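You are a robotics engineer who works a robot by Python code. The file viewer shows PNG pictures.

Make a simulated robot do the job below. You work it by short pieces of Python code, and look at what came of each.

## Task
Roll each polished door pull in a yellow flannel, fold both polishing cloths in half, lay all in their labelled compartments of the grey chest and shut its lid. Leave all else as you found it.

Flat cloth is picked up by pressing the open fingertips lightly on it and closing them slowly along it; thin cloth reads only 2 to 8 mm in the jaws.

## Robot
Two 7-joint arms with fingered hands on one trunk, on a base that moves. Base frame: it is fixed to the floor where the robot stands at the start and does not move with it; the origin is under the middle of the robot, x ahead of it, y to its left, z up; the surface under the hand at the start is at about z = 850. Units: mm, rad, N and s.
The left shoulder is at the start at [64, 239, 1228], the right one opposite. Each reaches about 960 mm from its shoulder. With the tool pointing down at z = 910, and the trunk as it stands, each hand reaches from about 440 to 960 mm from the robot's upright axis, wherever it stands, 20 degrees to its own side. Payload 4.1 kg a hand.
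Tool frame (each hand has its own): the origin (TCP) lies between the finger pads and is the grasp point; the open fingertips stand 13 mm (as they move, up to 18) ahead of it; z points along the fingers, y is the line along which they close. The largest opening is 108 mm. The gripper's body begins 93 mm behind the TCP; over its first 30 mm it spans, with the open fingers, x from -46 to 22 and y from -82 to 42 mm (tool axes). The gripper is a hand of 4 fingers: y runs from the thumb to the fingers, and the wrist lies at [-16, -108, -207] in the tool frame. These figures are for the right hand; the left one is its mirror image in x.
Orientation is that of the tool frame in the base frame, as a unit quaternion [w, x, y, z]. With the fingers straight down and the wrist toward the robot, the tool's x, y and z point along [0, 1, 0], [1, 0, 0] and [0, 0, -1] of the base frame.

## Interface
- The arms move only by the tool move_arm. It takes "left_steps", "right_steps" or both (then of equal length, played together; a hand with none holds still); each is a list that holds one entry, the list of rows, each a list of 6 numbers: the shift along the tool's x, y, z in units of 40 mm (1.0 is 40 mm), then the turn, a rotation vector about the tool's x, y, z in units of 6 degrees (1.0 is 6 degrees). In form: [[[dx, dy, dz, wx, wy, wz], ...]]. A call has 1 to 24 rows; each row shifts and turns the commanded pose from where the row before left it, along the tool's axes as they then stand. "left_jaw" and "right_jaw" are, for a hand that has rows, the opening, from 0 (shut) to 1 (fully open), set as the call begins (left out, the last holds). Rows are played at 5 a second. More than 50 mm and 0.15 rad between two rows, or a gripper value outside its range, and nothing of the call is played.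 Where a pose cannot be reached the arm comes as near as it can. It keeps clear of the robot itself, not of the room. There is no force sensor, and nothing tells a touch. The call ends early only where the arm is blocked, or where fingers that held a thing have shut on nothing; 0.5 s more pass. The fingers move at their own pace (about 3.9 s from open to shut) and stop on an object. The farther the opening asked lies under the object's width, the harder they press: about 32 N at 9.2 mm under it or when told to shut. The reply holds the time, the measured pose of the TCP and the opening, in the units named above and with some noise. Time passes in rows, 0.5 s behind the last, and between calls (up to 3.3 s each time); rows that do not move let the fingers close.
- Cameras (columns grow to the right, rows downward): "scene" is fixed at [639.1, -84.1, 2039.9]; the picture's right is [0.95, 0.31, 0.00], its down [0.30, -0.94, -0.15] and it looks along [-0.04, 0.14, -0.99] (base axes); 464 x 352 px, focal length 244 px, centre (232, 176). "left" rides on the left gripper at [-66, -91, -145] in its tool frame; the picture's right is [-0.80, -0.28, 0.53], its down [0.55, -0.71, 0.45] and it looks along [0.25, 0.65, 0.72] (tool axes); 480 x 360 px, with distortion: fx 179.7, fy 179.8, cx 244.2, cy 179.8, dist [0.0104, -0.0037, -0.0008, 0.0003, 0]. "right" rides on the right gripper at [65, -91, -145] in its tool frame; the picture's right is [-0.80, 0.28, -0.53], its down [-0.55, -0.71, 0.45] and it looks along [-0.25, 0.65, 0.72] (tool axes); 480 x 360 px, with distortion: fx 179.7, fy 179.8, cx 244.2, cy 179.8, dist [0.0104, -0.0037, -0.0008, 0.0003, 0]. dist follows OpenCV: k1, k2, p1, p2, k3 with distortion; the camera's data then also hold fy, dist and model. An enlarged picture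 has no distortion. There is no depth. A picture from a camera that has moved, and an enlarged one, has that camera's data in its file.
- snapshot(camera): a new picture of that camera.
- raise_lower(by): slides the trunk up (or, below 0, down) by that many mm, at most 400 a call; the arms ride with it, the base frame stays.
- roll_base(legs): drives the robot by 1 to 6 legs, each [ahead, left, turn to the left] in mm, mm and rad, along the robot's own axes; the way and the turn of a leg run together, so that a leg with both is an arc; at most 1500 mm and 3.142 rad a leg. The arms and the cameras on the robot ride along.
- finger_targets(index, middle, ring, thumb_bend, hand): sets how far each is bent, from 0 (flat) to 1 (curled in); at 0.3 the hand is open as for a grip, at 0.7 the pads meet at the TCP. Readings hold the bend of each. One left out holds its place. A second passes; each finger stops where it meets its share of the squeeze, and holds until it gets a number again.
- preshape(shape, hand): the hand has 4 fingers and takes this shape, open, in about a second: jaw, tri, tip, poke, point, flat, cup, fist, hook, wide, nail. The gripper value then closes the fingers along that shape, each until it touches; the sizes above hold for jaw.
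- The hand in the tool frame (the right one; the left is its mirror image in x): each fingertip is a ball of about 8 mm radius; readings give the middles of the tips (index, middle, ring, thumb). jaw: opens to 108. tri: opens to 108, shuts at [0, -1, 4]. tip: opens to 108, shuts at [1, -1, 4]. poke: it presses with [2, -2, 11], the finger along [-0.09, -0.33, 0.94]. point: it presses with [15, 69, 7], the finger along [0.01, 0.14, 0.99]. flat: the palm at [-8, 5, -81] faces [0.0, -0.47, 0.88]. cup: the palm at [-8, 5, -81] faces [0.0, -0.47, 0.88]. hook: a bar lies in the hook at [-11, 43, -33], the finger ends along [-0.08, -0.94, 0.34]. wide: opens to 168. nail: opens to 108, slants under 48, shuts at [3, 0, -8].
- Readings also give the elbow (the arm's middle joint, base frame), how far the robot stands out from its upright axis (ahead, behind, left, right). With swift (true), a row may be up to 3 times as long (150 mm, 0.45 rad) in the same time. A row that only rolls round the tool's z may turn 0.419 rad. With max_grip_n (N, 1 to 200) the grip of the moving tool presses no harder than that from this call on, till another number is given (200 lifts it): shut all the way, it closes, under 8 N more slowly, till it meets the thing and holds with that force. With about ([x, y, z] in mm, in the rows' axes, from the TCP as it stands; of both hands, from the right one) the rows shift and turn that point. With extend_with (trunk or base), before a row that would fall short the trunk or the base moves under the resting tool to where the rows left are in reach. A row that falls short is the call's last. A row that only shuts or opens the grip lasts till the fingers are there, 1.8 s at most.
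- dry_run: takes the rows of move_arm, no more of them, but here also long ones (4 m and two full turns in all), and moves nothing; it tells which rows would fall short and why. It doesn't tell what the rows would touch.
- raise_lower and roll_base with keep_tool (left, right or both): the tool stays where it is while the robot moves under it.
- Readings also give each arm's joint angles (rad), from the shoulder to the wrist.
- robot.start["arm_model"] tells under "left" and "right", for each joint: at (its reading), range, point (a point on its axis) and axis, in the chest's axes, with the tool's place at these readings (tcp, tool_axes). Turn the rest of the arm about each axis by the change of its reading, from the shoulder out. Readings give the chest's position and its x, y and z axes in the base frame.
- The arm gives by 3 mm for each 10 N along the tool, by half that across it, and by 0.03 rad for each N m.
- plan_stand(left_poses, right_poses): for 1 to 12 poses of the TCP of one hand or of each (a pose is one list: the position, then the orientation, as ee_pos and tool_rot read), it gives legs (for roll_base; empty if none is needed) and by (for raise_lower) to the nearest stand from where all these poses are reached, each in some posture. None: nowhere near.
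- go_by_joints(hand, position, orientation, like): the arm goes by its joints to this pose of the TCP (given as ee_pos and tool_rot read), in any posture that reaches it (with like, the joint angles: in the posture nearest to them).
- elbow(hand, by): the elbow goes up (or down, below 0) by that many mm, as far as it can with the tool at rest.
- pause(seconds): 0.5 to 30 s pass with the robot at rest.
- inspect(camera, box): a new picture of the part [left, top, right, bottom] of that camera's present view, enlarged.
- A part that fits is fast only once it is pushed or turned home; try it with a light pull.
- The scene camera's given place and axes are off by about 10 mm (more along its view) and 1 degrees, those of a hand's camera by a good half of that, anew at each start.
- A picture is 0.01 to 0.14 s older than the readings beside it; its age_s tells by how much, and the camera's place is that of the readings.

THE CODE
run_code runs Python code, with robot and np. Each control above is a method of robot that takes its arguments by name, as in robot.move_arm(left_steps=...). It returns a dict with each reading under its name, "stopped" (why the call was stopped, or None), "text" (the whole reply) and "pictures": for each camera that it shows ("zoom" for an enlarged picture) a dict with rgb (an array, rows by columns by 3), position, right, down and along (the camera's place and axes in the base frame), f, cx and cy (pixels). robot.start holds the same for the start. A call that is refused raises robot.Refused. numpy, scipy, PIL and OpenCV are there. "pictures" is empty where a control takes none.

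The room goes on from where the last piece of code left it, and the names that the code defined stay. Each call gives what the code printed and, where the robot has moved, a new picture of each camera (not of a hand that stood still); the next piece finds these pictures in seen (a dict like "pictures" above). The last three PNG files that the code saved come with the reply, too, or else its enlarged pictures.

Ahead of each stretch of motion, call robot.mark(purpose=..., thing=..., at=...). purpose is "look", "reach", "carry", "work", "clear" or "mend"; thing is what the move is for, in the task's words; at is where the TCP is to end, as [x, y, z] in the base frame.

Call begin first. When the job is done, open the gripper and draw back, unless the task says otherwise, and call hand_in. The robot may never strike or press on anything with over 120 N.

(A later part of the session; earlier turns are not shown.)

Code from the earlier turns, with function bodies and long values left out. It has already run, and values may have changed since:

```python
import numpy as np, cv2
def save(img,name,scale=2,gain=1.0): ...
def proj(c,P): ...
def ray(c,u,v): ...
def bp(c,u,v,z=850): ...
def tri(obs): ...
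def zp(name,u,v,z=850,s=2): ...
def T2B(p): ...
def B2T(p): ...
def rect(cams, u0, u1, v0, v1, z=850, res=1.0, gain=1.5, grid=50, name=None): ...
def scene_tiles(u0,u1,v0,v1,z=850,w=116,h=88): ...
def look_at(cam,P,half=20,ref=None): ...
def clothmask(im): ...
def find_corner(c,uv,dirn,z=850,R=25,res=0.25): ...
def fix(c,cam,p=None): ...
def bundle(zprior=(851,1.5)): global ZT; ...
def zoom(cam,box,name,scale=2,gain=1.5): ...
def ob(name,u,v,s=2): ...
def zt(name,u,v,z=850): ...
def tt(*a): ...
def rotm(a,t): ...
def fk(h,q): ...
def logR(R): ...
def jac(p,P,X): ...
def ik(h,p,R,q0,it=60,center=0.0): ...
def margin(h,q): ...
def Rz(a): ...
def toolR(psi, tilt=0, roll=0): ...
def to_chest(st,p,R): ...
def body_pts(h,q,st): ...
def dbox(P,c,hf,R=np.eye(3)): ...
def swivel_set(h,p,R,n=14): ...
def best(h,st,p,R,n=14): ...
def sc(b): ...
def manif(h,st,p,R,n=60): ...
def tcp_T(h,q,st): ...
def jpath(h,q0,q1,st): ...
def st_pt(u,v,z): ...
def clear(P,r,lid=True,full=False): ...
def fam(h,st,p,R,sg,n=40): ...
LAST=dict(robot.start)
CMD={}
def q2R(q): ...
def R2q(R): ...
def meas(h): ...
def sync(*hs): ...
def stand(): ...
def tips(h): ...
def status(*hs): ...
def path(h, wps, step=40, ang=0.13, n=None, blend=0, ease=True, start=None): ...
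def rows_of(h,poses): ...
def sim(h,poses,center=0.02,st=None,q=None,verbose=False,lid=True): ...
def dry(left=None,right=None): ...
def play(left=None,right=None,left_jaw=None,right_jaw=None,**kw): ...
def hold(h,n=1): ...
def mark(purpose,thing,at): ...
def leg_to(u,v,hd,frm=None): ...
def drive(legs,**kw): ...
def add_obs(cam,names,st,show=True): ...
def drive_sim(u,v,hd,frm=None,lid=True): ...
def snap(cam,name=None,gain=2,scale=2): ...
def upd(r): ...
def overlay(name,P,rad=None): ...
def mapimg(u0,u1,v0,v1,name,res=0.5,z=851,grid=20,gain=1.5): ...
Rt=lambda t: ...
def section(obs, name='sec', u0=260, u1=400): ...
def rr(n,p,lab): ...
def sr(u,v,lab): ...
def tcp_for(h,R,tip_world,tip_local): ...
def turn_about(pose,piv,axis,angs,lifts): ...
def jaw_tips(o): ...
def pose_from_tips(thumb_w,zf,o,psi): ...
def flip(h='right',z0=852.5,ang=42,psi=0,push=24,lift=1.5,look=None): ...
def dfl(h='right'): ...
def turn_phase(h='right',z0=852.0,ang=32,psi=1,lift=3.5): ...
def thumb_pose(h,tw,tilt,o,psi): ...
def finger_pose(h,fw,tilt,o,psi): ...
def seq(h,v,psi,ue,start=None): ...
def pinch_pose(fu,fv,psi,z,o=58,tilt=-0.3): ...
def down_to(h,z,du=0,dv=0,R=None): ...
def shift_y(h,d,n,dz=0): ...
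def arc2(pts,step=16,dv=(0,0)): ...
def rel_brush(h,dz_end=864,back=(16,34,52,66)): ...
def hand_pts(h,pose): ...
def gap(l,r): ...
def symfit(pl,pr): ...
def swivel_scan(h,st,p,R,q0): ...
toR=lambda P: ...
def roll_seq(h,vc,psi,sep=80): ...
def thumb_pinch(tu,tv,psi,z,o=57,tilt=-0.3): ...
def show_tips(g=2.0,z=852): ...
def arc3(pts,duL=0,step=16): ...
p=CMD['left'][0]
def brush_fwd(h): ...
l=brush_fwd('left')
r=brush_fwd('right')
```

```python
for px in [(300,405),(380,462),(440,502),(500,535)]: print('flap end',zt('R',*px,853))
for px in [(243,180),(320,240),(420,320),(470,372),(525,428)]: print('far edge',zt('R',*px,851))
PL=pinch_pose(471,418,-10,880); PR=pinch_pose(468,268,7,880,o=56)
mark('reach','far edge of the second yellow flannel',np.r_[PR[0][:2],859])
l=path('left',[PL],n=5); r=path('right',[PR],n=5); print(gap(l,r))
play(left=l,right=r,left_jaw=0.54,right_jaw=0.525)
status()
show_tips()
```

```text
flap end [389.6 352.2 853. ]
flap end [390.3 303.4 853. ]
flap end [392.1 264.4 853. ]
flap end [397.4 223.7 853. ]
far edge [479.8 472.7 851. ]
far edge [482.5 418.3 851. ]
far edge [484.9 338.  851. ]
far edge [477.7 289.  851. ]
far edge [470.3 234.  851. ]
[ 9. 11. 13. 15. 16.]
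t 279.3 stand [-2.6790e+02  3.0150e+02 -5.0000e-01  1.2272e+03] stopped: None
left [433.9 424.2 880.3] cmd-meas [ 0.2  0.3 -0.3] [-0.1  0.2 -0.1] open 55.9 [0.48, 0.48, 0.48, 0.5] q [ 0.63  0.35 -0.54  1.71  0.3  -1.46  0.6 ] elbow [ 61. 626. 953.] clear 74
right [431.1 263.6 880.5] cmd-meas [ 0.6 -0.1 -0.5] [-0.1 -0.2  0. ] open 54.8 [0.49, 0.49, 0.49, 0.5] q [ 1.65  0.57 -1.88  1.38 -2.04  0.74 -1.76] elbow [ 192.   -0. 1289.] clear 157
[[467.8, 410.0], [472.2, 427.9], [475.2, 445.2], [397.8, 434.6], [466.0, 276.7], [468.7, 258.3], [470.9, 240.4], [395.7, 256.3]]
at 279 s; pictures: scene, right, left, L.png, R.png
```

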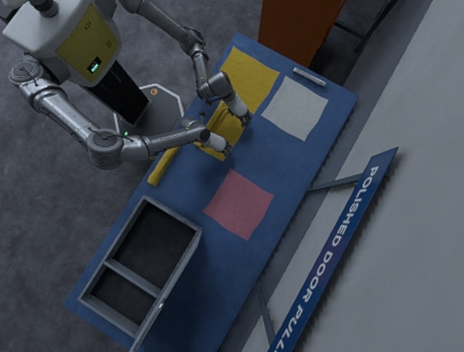

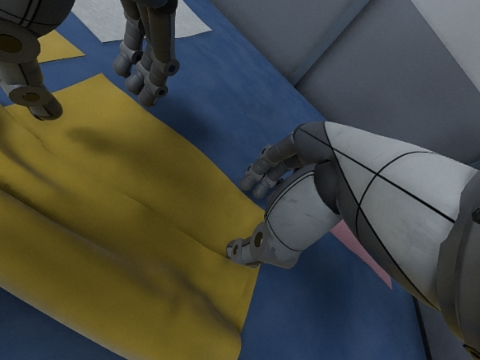

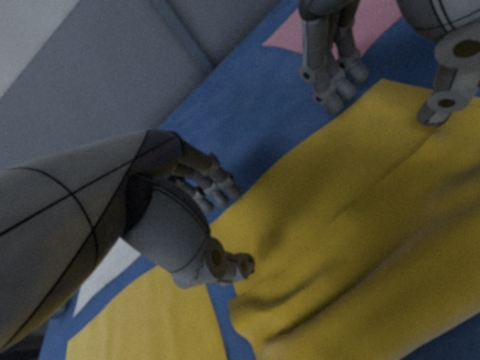

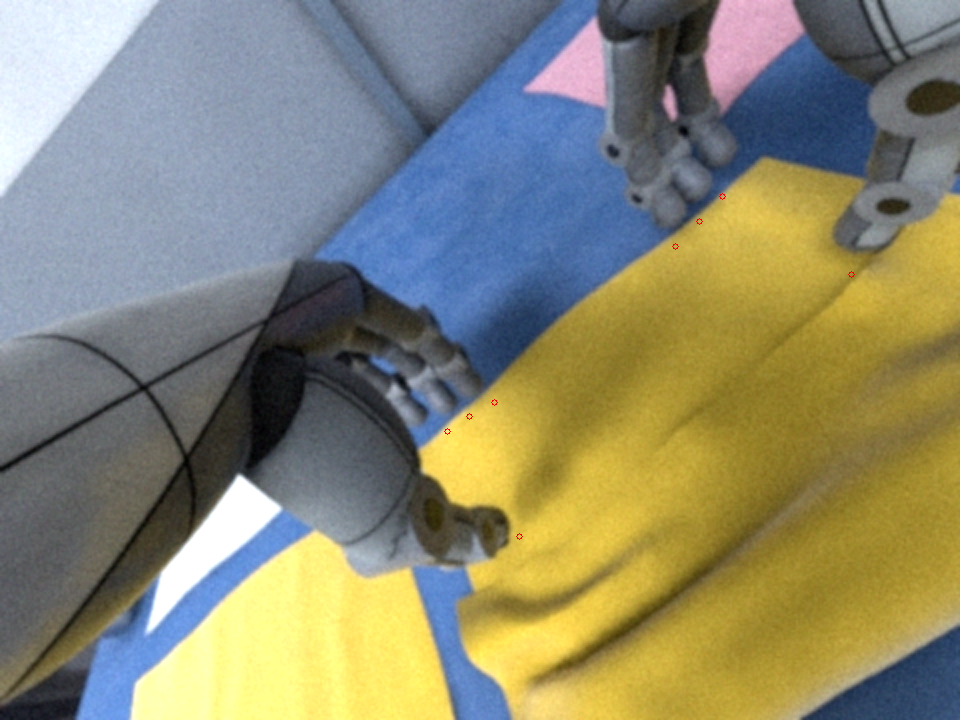

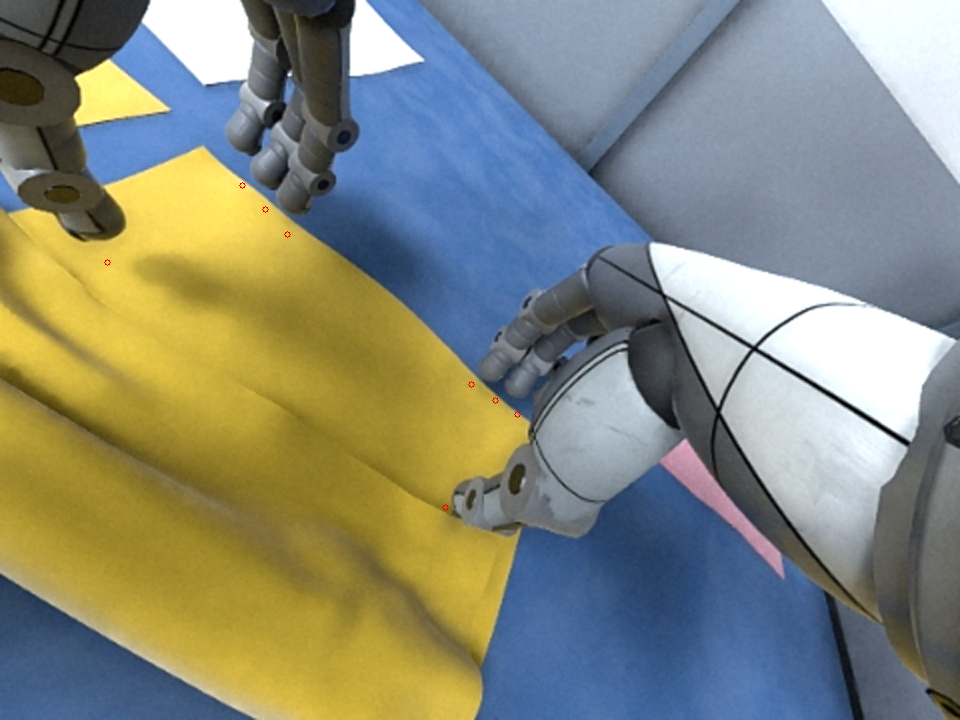

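```python
def close_rows(h,shift,n=8,dtilt=0,dz=0):
    p,R=CMD[h]; y=R[:,1].copy(); y[2]=0; y/=np.linalg.norm(y)
    return [(p+(y*shift+[0,0,dz])*(i+1)/n,R@rotm([1,0,0],np.radians(dtilt*((i+1)/n)**2))) for i in range(n)]
play(left=down_to('left',859,du=1,dv=6),right=down_to('right',859,du=2.5,dv=8))
print(dfl('left'),dfl('right'))
for h in('left','right'): print(h,tips(h).round(1).tolist())
mark('work','second yellow flannel: pinch its far edge',CMD['right'][0]+[-9,0,0])
play(left=close_rows('left',-9),right=close_rows('right',-9),left_jaw=0.14,right_jaw=0.14,max_grip_n=7.5)
print(LAST['left_opening'],LAST['right_opening'],dfl('left'),dfl('right'))
snap('left','L',gain=2.0); snap('right','R',gain=2.0)
```

```text
[-0.5 -0.2  3.6] [-0.7  0.3  4. ]
left [[468.5, 416.1, 858.8], [472.5, 433.5, 859.5], [476.0, 451.4, 863.5], [398.6, 440.8, 859.7]]
right [[468.5, 284.9, 858.5], [471.1, 266.5, 858.9], [473.2, 248.6, 863.0], [398.1, 264.6, 860.0]]
11.1 11.5 [ 0.3 -0.9  2.9] [-0.1  1.2  3.2]
at 282 s; pictures: scene, right, left, L.png, R.png
```

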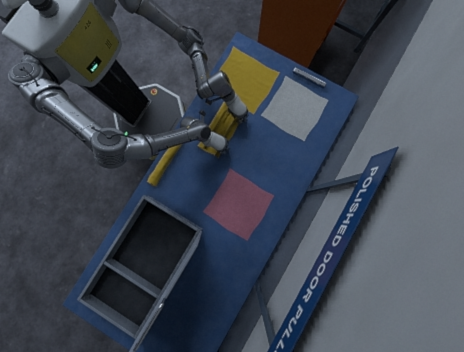

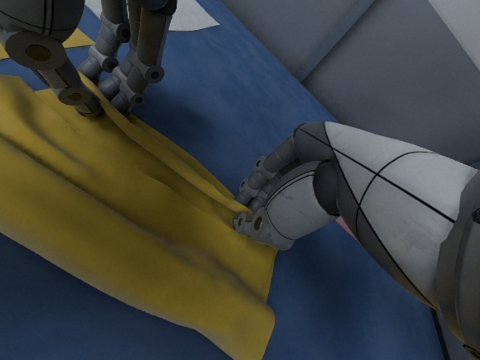

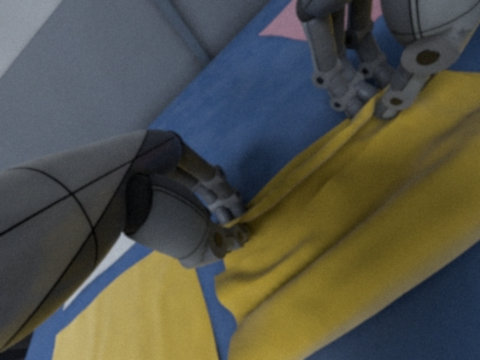

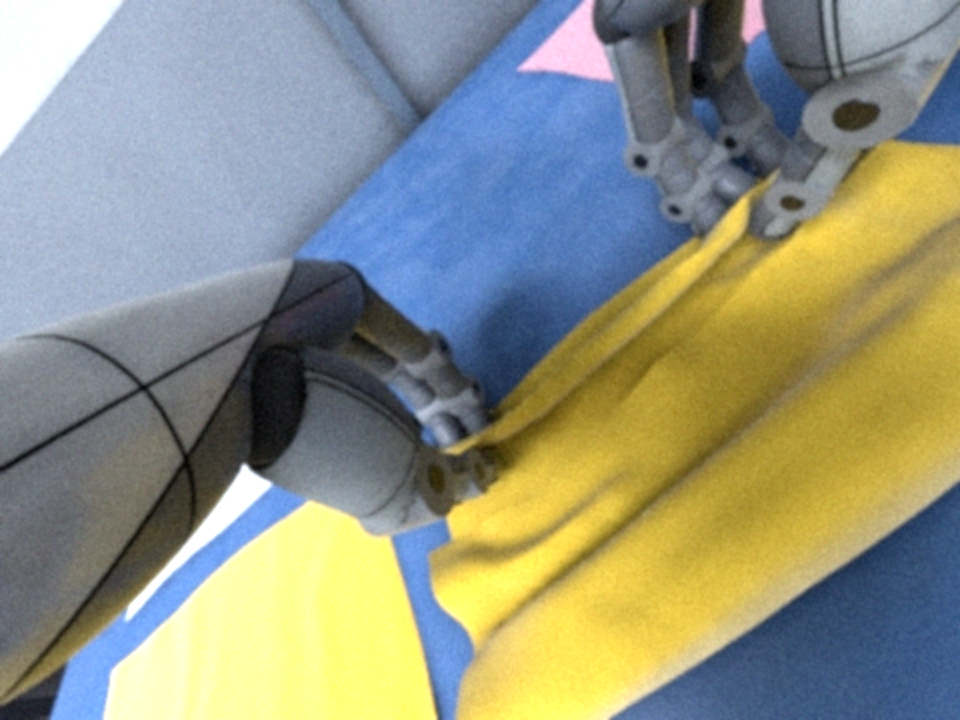

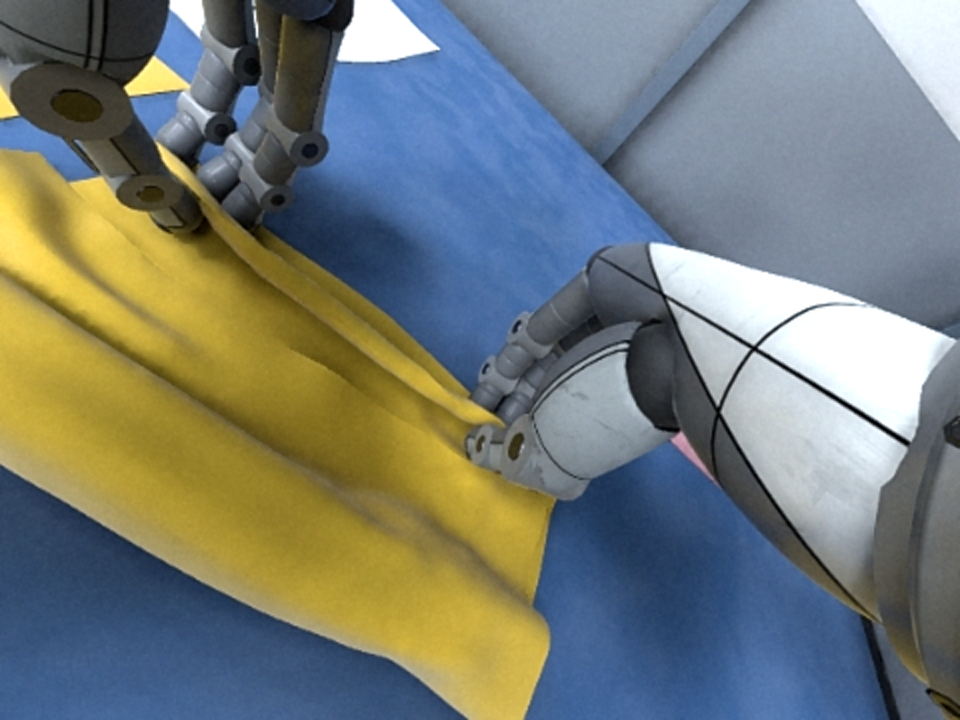

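```python
play(left=hold('left',2),right=hold('right',2),left_jaw=0,right_jaw=0,max_grip_n=9)
print(LAST['left_opening'],LAST['right_opening'],meas('left')[0].round(1),meas('right')[0].round(1))
mapimg(260,480,180,530,'m',z=865)
```

```text
6.7 10.1 [426.2 430.9 861.9] [425.1 272.  861.6]
at 283 s; pictures: scene, left, m.png
```

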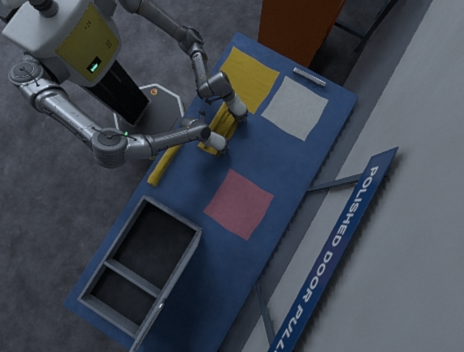

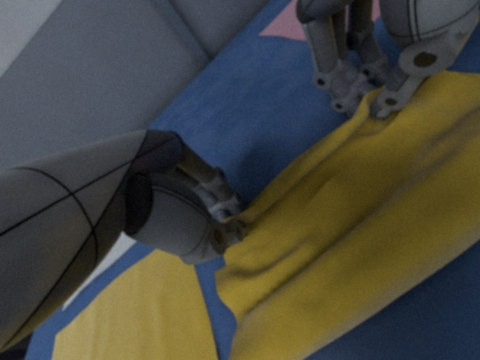

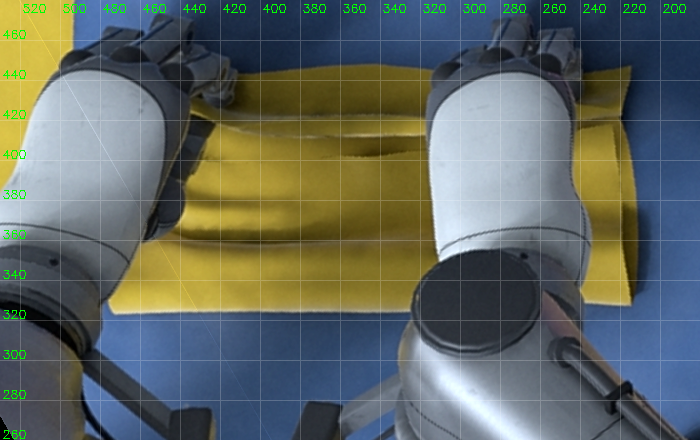

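```python
mark('work','second yellow flannel: fold its far part over the pull',[367,272,912])
l,r=arc3([(419,876),(406,895),(387,908),(367,912)],duL=0,step=15)
play(left=l,right=r)
print(LAST['left_opening'],LAST['right_opening'],dfl('left'),dfl('right'))
snap('left','L',gain=2.0); snap('right','R',gain=2.0)
```

```text
0.0 6.1 [-0.5  0.  -0.1] [-0.3 -0.1  0. ]
at 286 s; pictures: scene, right, left, L.png, R.png
```

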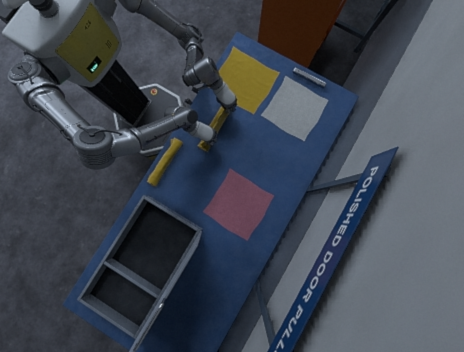

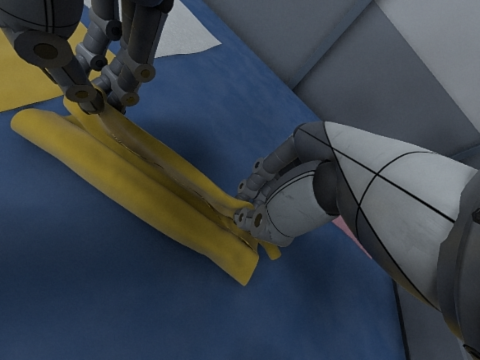

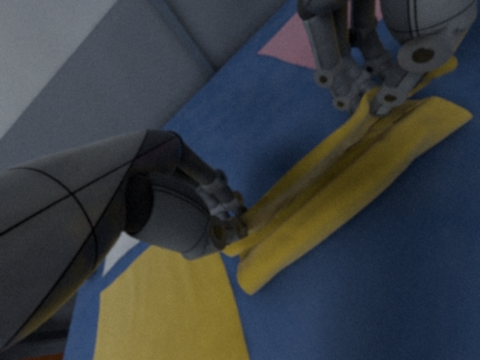

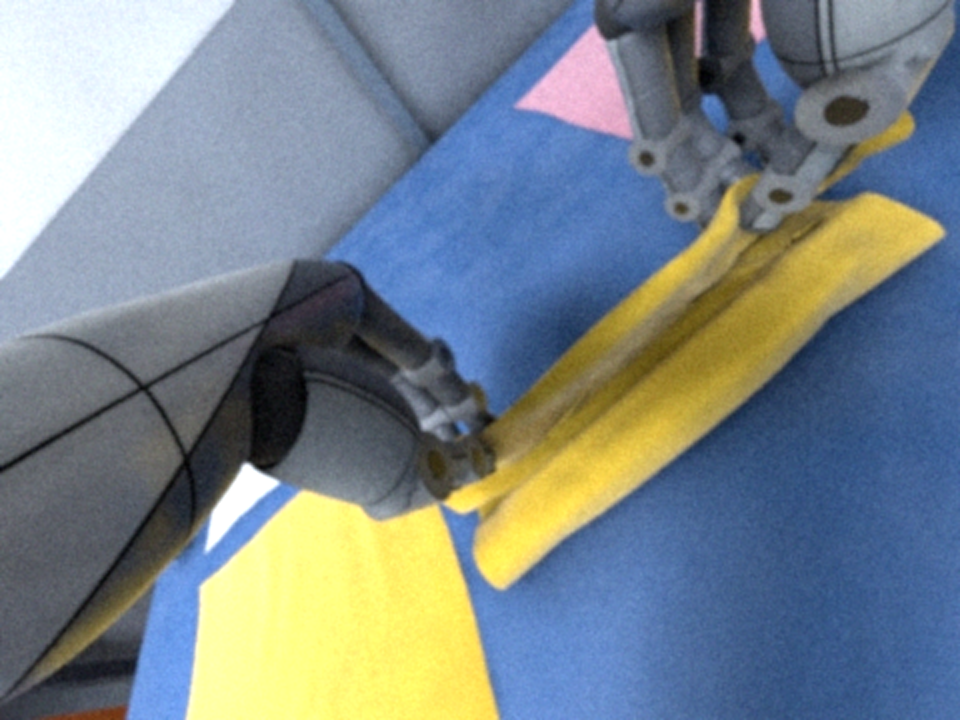

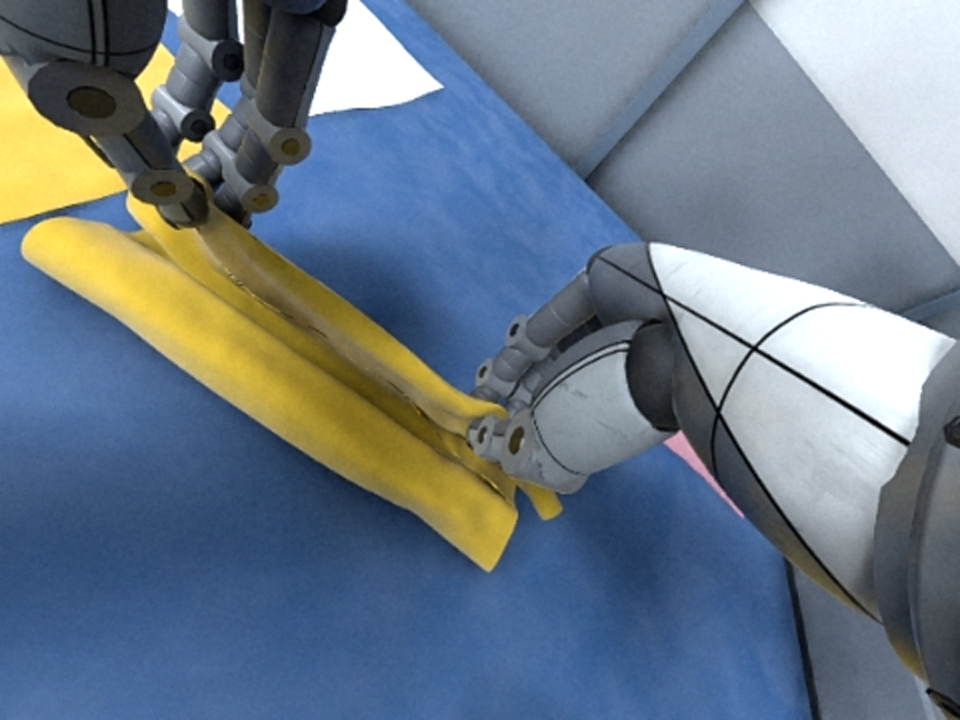

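```python
mark('work','second yellow flannel: fold its far part over the pull',[304,272,886])
l,r=arc3([(345,909),(322,900),(304,886)],duL=0,step=15)
play(left=l,right=r)
print(LAST['left_opening'],LAST['right_opening'],dfl('left'),dfl('right'))
snap('right','R0',gain=2.0)
ok=LAST['stopped'] is None
if ok:
    mark('clear','second yellow flannel: let go and brush its end flat',[230,270,905])
    play(left=rel_brush('left'),right=rel_brush('right'),left_jaw=0.3,right_jaw=0.3)
status()
snap('right','R',gain=1.7)
mapimg(180,420,180,530,'m',z=865)
```

```text
0.0 2.3 [ 0.1 -0.7  0.1] [-0.6  0.2 -0.2]
t 290.3 stand [-2.695e+02  3.016e+02 -5.000e-01  1.228e+03] stopped: None
left [230.1 434.  904.8] cmd-meas [0.1 0.8 0.2] [-0.1  0.4 -0.1] open 31.9 [0.58, 0.58, 0.58, 0.58] q [ 0.32  0.41 -0.63  2.38  0.14 -1.81  0.72] elbow [-51. 665. 896.] clear 139
right [229.4 268.6 904.9] cmd-meas [ 0.7 -0.1  0.1] [-0.1 -0.1  0.1] open 32.1 [0.58, 0.58, 0.58, 0.58] q [ 1.72  0.62 -1.84  2.09 -2.33  1.17 -1.16] elbow [ 184.  -10. 1326.] clear 181
at 290 s; pictures: scene, right, left, R0.png, R.png, m.png
```

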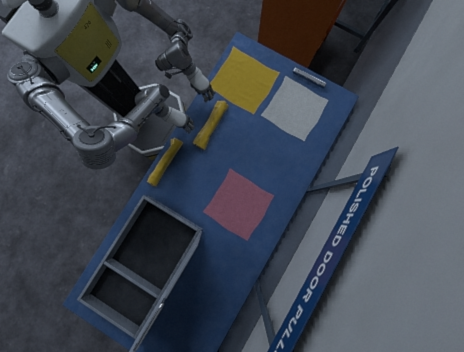

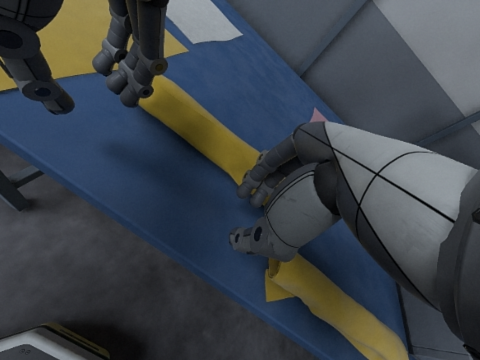

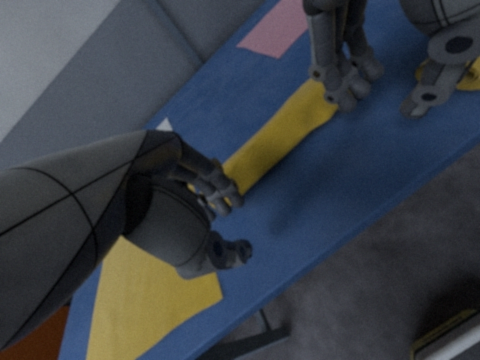

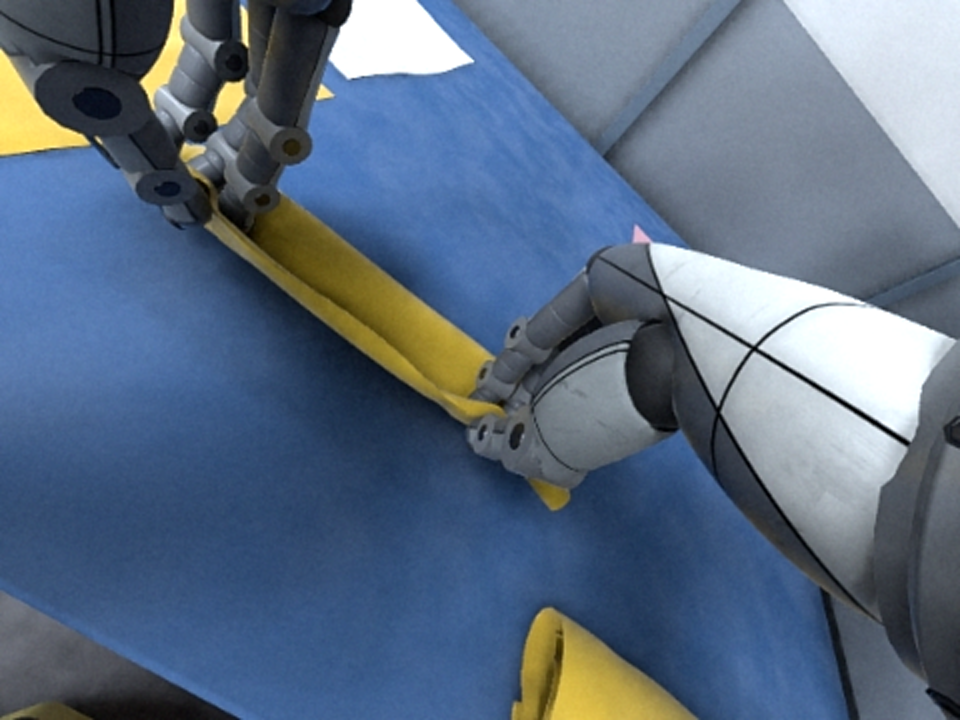

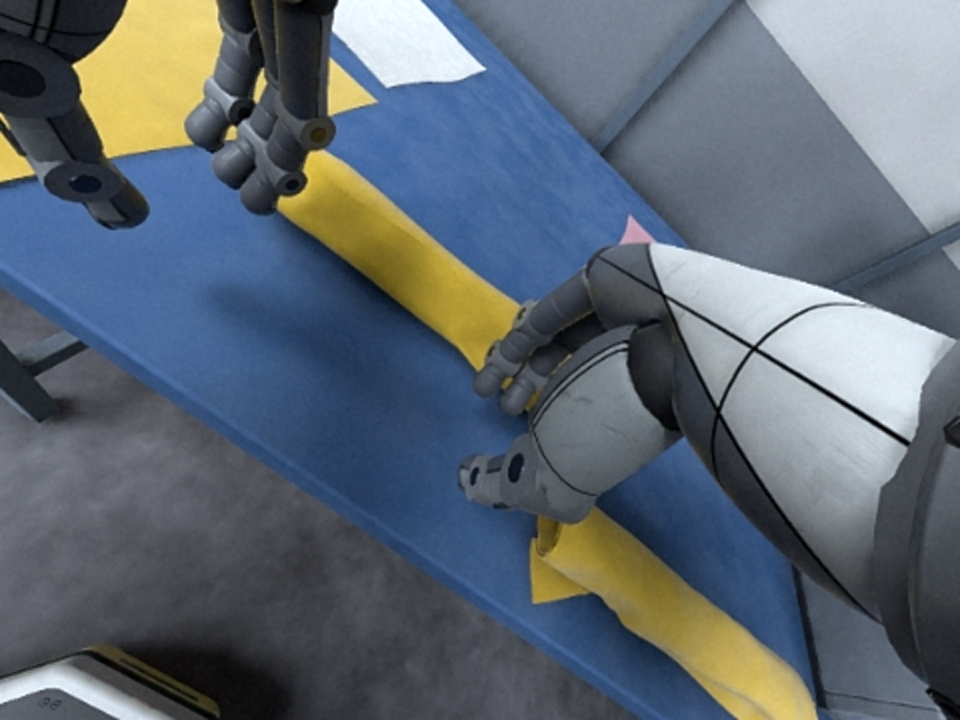

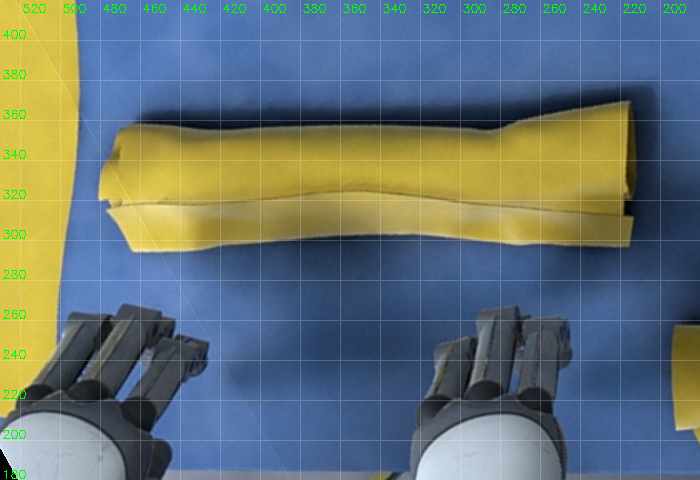

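```python
RG=toolR(0,0)
mark('reach','second roll (pull in yellow flannel)',[393,350,900])
r=path('right',[(np.array([300,290,915.]),None),(np.array([393,350,903.]),RG)],step=24,blend=0.6)
l=path('left',[(np.array([300,520,935.]),toolR(-28,0)),(np.array([400,590,935.]),toolR(-46,0))],step=34,blend=0.6)
print(gap(l,r),len(l),len(r)); sim('left',l,center=0); sim('right',r,center=0)
play(left=l,right=r,right_jaw=0.74)
status()
snap('left','L',gain=1.8)
zoom('left',[330,60,480,200],'Lz')
snap('right','R',gain=1.6)
```

```text
[ 35.  64.  93. 118. 133. 147. 161. 161. 150.] 8 9
left sim rows 8 err 0.0 min clear 134.0 min margin 0.15 q end [ 0.58  0.74 -0.26  1.77  1.1  -1.42 -0.21]
right sim rows 9 err 0.001 min clear 175.0 min margin 0.47 q end [ 1.69  0.4  -1.81  1.37 -2.03  0.97 -1.56]
t 293.0 stand [-2.6800e+02  3.0310e+02 -5.0000e-01  1.2281e+03] stopped: None
left [399.6 590.  935.1] cmd-meas [ 0.4  0.  -0.1] [-0.  -0.2 -0.1] open 31.9 [0.58, 0.58, 0.58, 0.58] q [ 0.57  0.74 -0.26  1.79  1.09 -1.43 -0.2 ] elbow [  28.  768. 1014.] clear 148
right [392.3 351.  903. ] cmd-meas [ 0.7 -1.   0. ] [-0.   0.2  0.1] open 81.5 [0.4, 0.4, 0.4, 0.4] q [ 1.7   0.41 -1.8   1.4  -2.05  0.99 -1.54] elbow [ 197.   67. 1294.] clear 179
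at 293 s; pictures: scene, right, left, L.png, Lz.png, R.png
```

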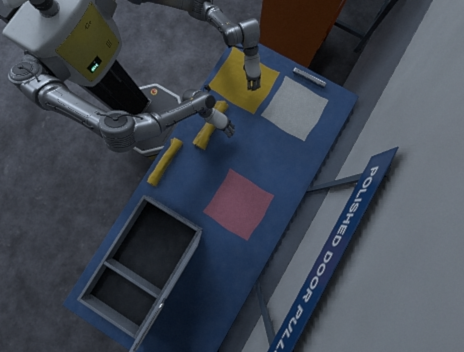

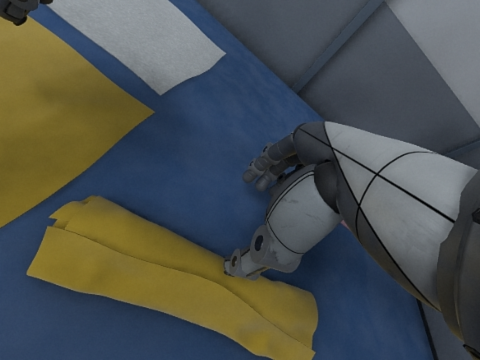

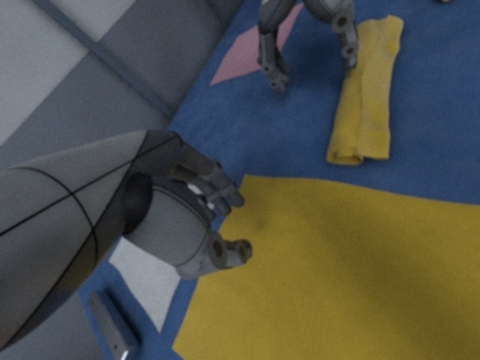

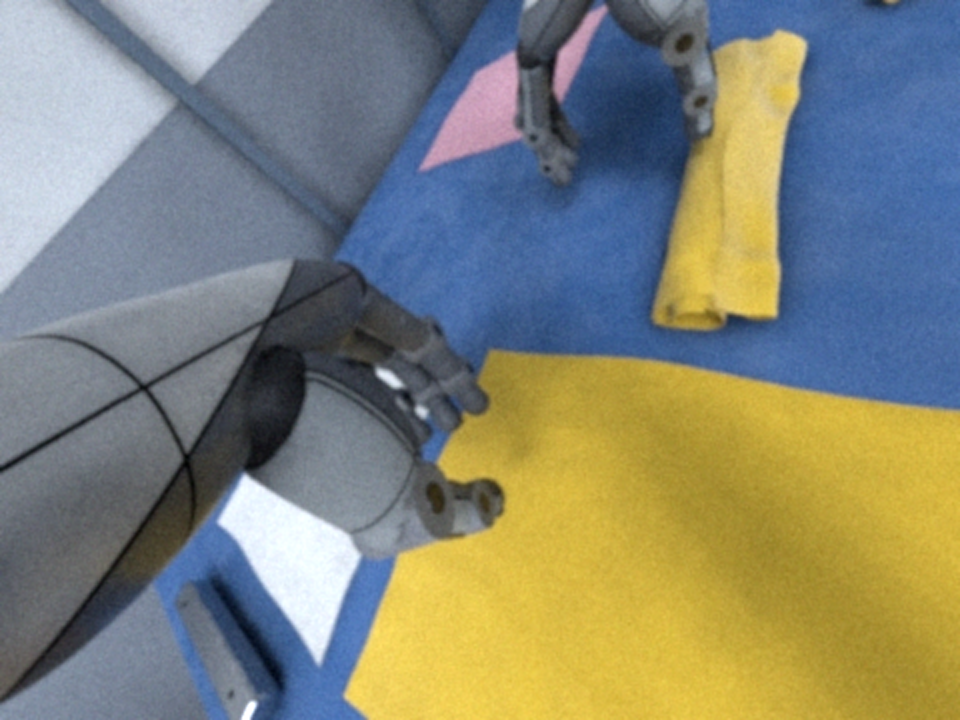

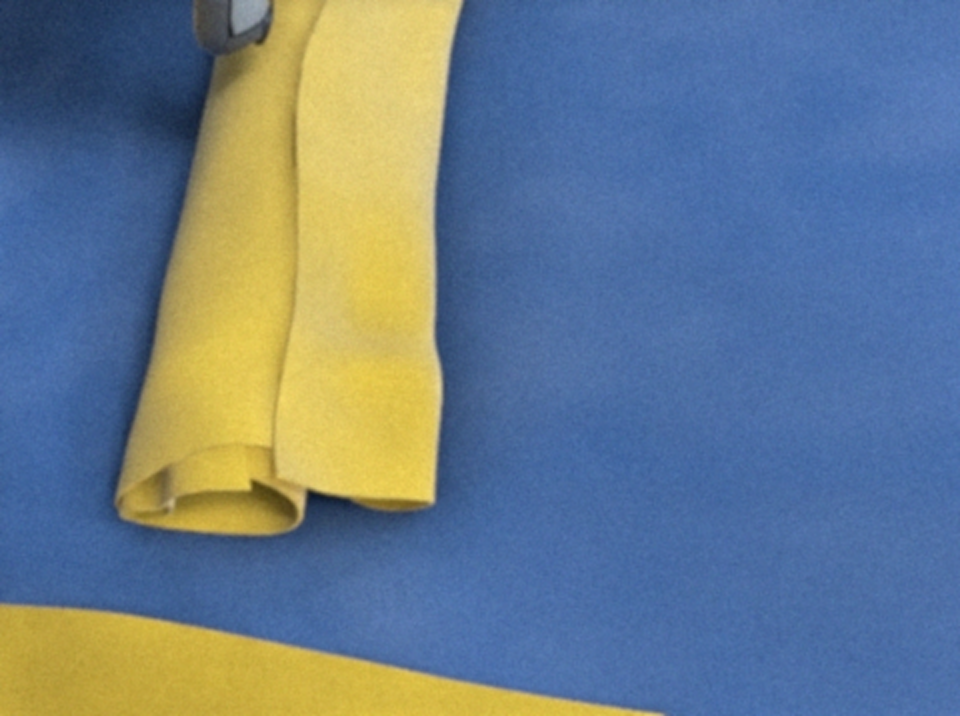

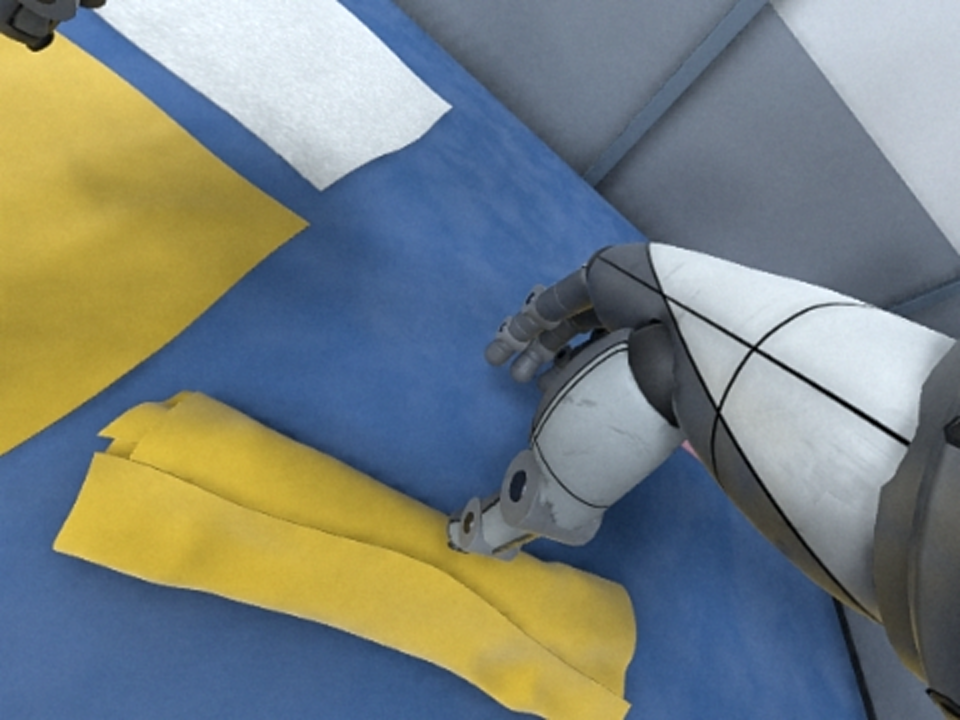

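```python
print('edge',tt(('L',716,312),('R',96,453)),'apex',tt(('L',778,317),('R',54,548)))
tw=[(340,892),(334,888.5),(326,887),(317,881),(311,871),(306,864),(297,861),(286,860),(274,860),(262,860),(254,863),(254,868)]
r=[thumb_pose('right',[u,348,z],-2,min(108,81+5.6*(k+1)),0) for k,(u,z) in enumerate(tw)]
sim('right',r,center=0)
mark('mend','second roll: draw its doubled end out flat',r[-1][0])
play(right=r[:7],right_jaw=1.0)
print(dfl('right'),tips('right').round(1).tolist())
zoom('left',[330,40,480,200],'Lz')
snap('right','R',gain=1.6)
```

```text
edge (array([318.9, 473.4, 874.5]), array([0.2, 0.2])) apex (array([292.2, 465.9, 858.2]), array([0.5, 0.5]))
right sim rows 12 err 0.001 min clear 134.0 min margin 0.62 q end [ 1.68  0.38 -1.83  1.63 -2.23  1.11 -1.24]
[-0.7  1.2 -0.3] [[420.1, 360.3, 863.4], [420.3, 341.4, 863.5], [421.2, 322.7, 867.3], [299.2, 343.7, 861.3]]
at 295 s; pictures: scene, right, Lz.png, R.png
```

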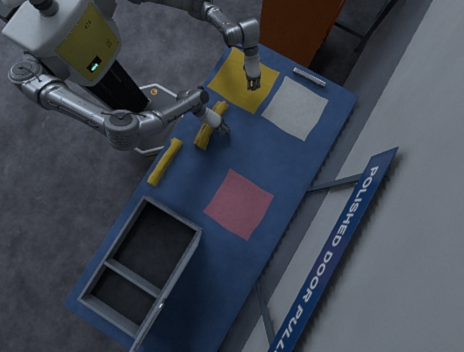

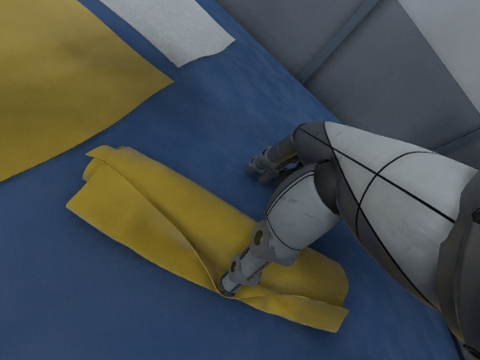

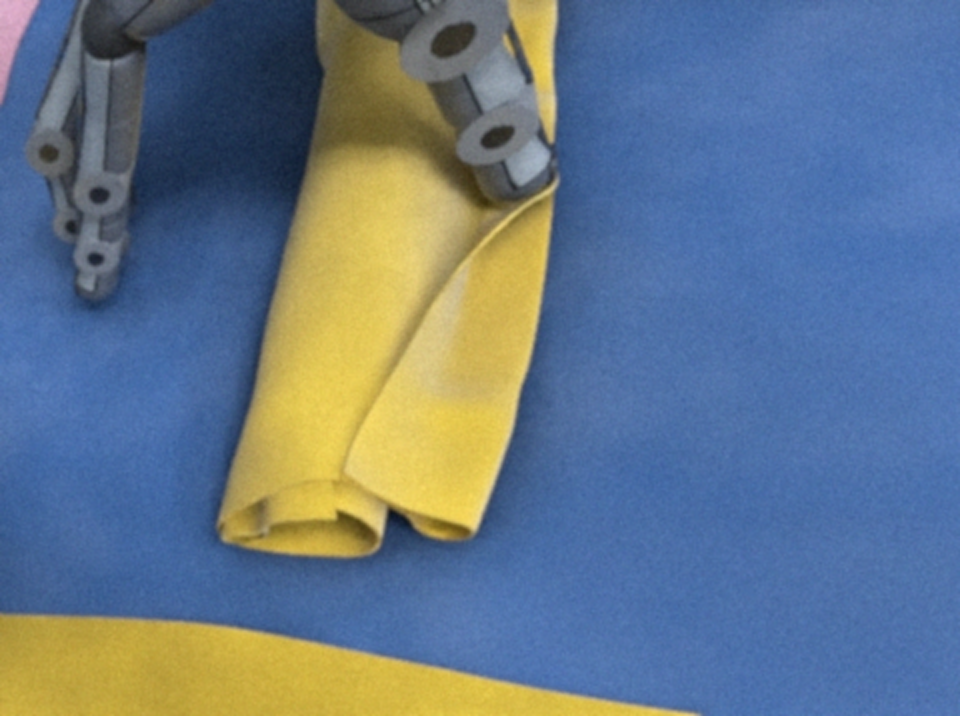

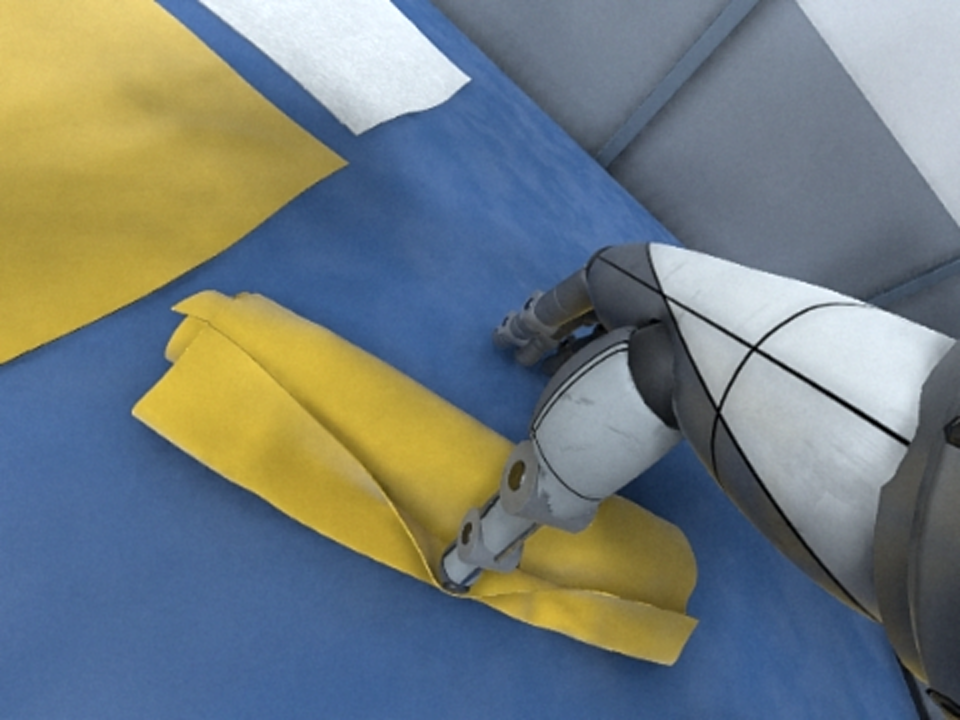

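```python
tw=[(288,862),(278,862),(268,862),(260,862)]
r=[thumb_pose('right',[u,348,z],-2,108,0) for (u,z) in tw]
play(right=r)
print(dfl('right'),tips('right').round(1).tolist())
zoom('left',[330,40,480,200],'Lz')
snap('right','R',gain=1.6)
```

```text
[-0.3  0.7 -0.2] [[383.5, 359.9, 864.5], [383.7, 341.0, 864.6], [384.5, 322.3, 868.4], [262.6, 343.2, 862.4]]
at 296 s; pictures: scene, right, Lz.png, R.png
```

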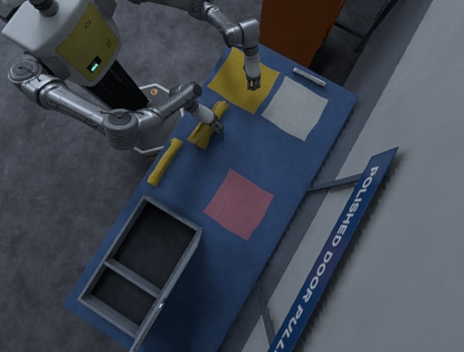

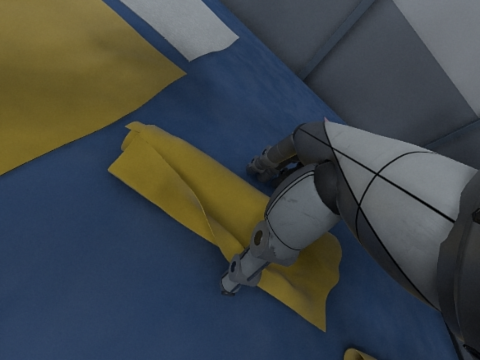

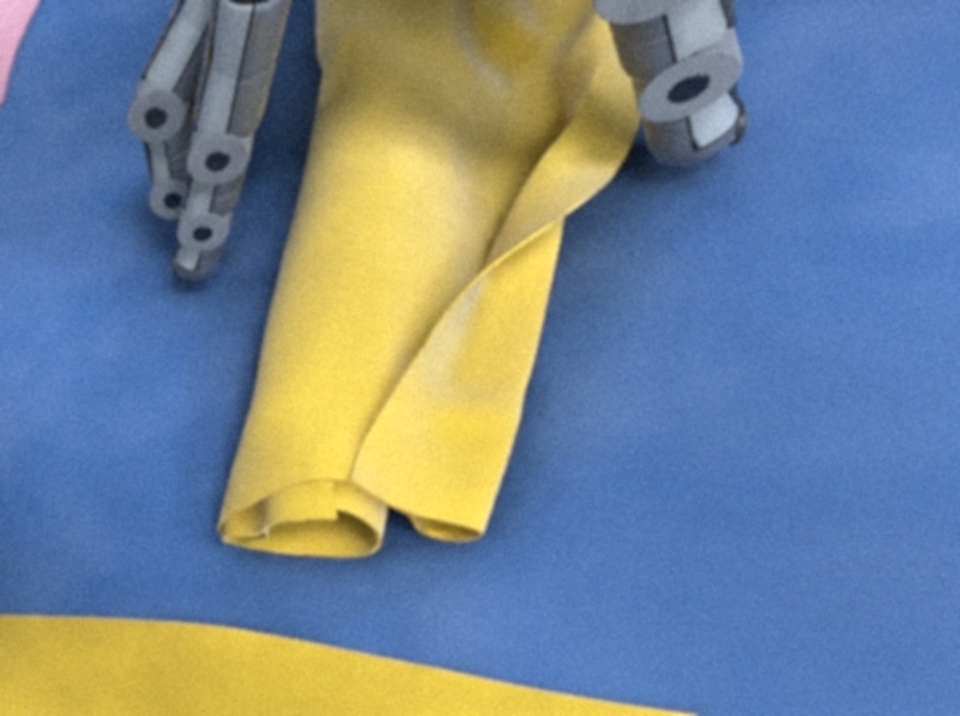

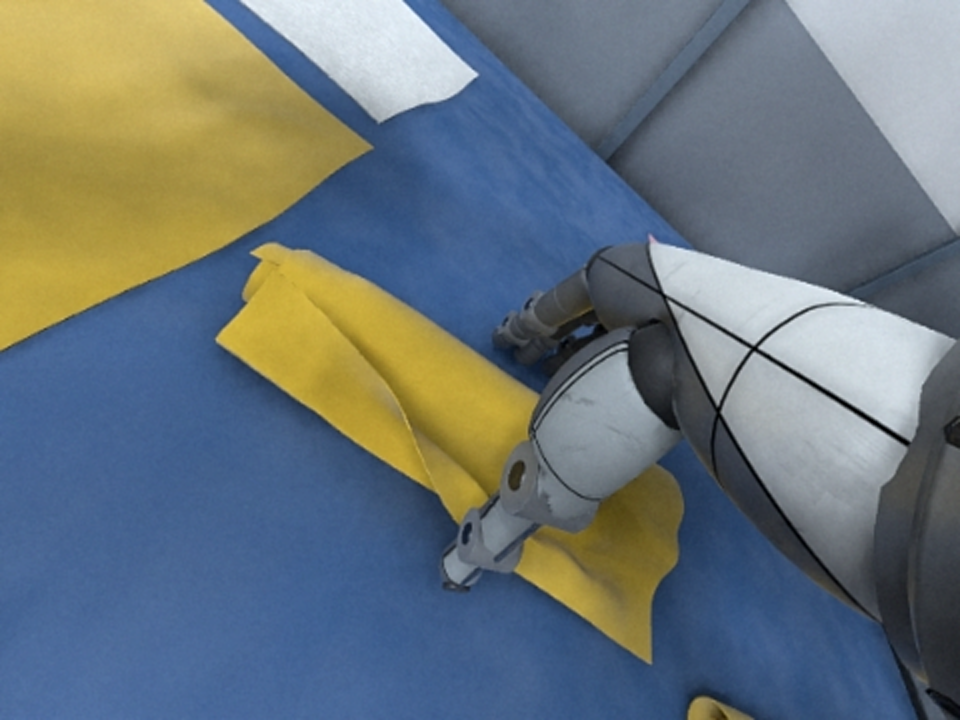

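```python
tw=[(266,350,873),(282,356,876),(296,364,869),(296,382,864),(292,404,863),(286,426,863),(278,446,863),(268,458,863),(262,456,870)]
r=[thumb_pose('right',[u,v,z],-2,108,0) for (u,v,z) in tw]
print(gap(hold('left'),r)); sim('right',r,center=0)
mark('mend','second roll: draw its doubled end out flat',r[-1][0])
play(right=r)
print(dfl('right'),tips('right').round(1).tolist())
snap('left','L',gain=1.6)
snap('right','R',gain=1.6)
```

```text
[167. 157. 149. 134. 116.  98.  85.  78.  80.]
right sim rows 9 err 0.001 min clear 137.0 min margin 0.52 q end [ 1.69  0.13 -1.77  1.32 -2.12  1.12 -1.35]
[-0.7  0.9  0.4] [[385.0, 468.2, 873.3], [385.3, 449.3, 873.4], [386.2, 430.6, 877.1], [264.3, 451.2, 870.9]]
at 298 s; pictures: scene, right, L.png, R.png
```

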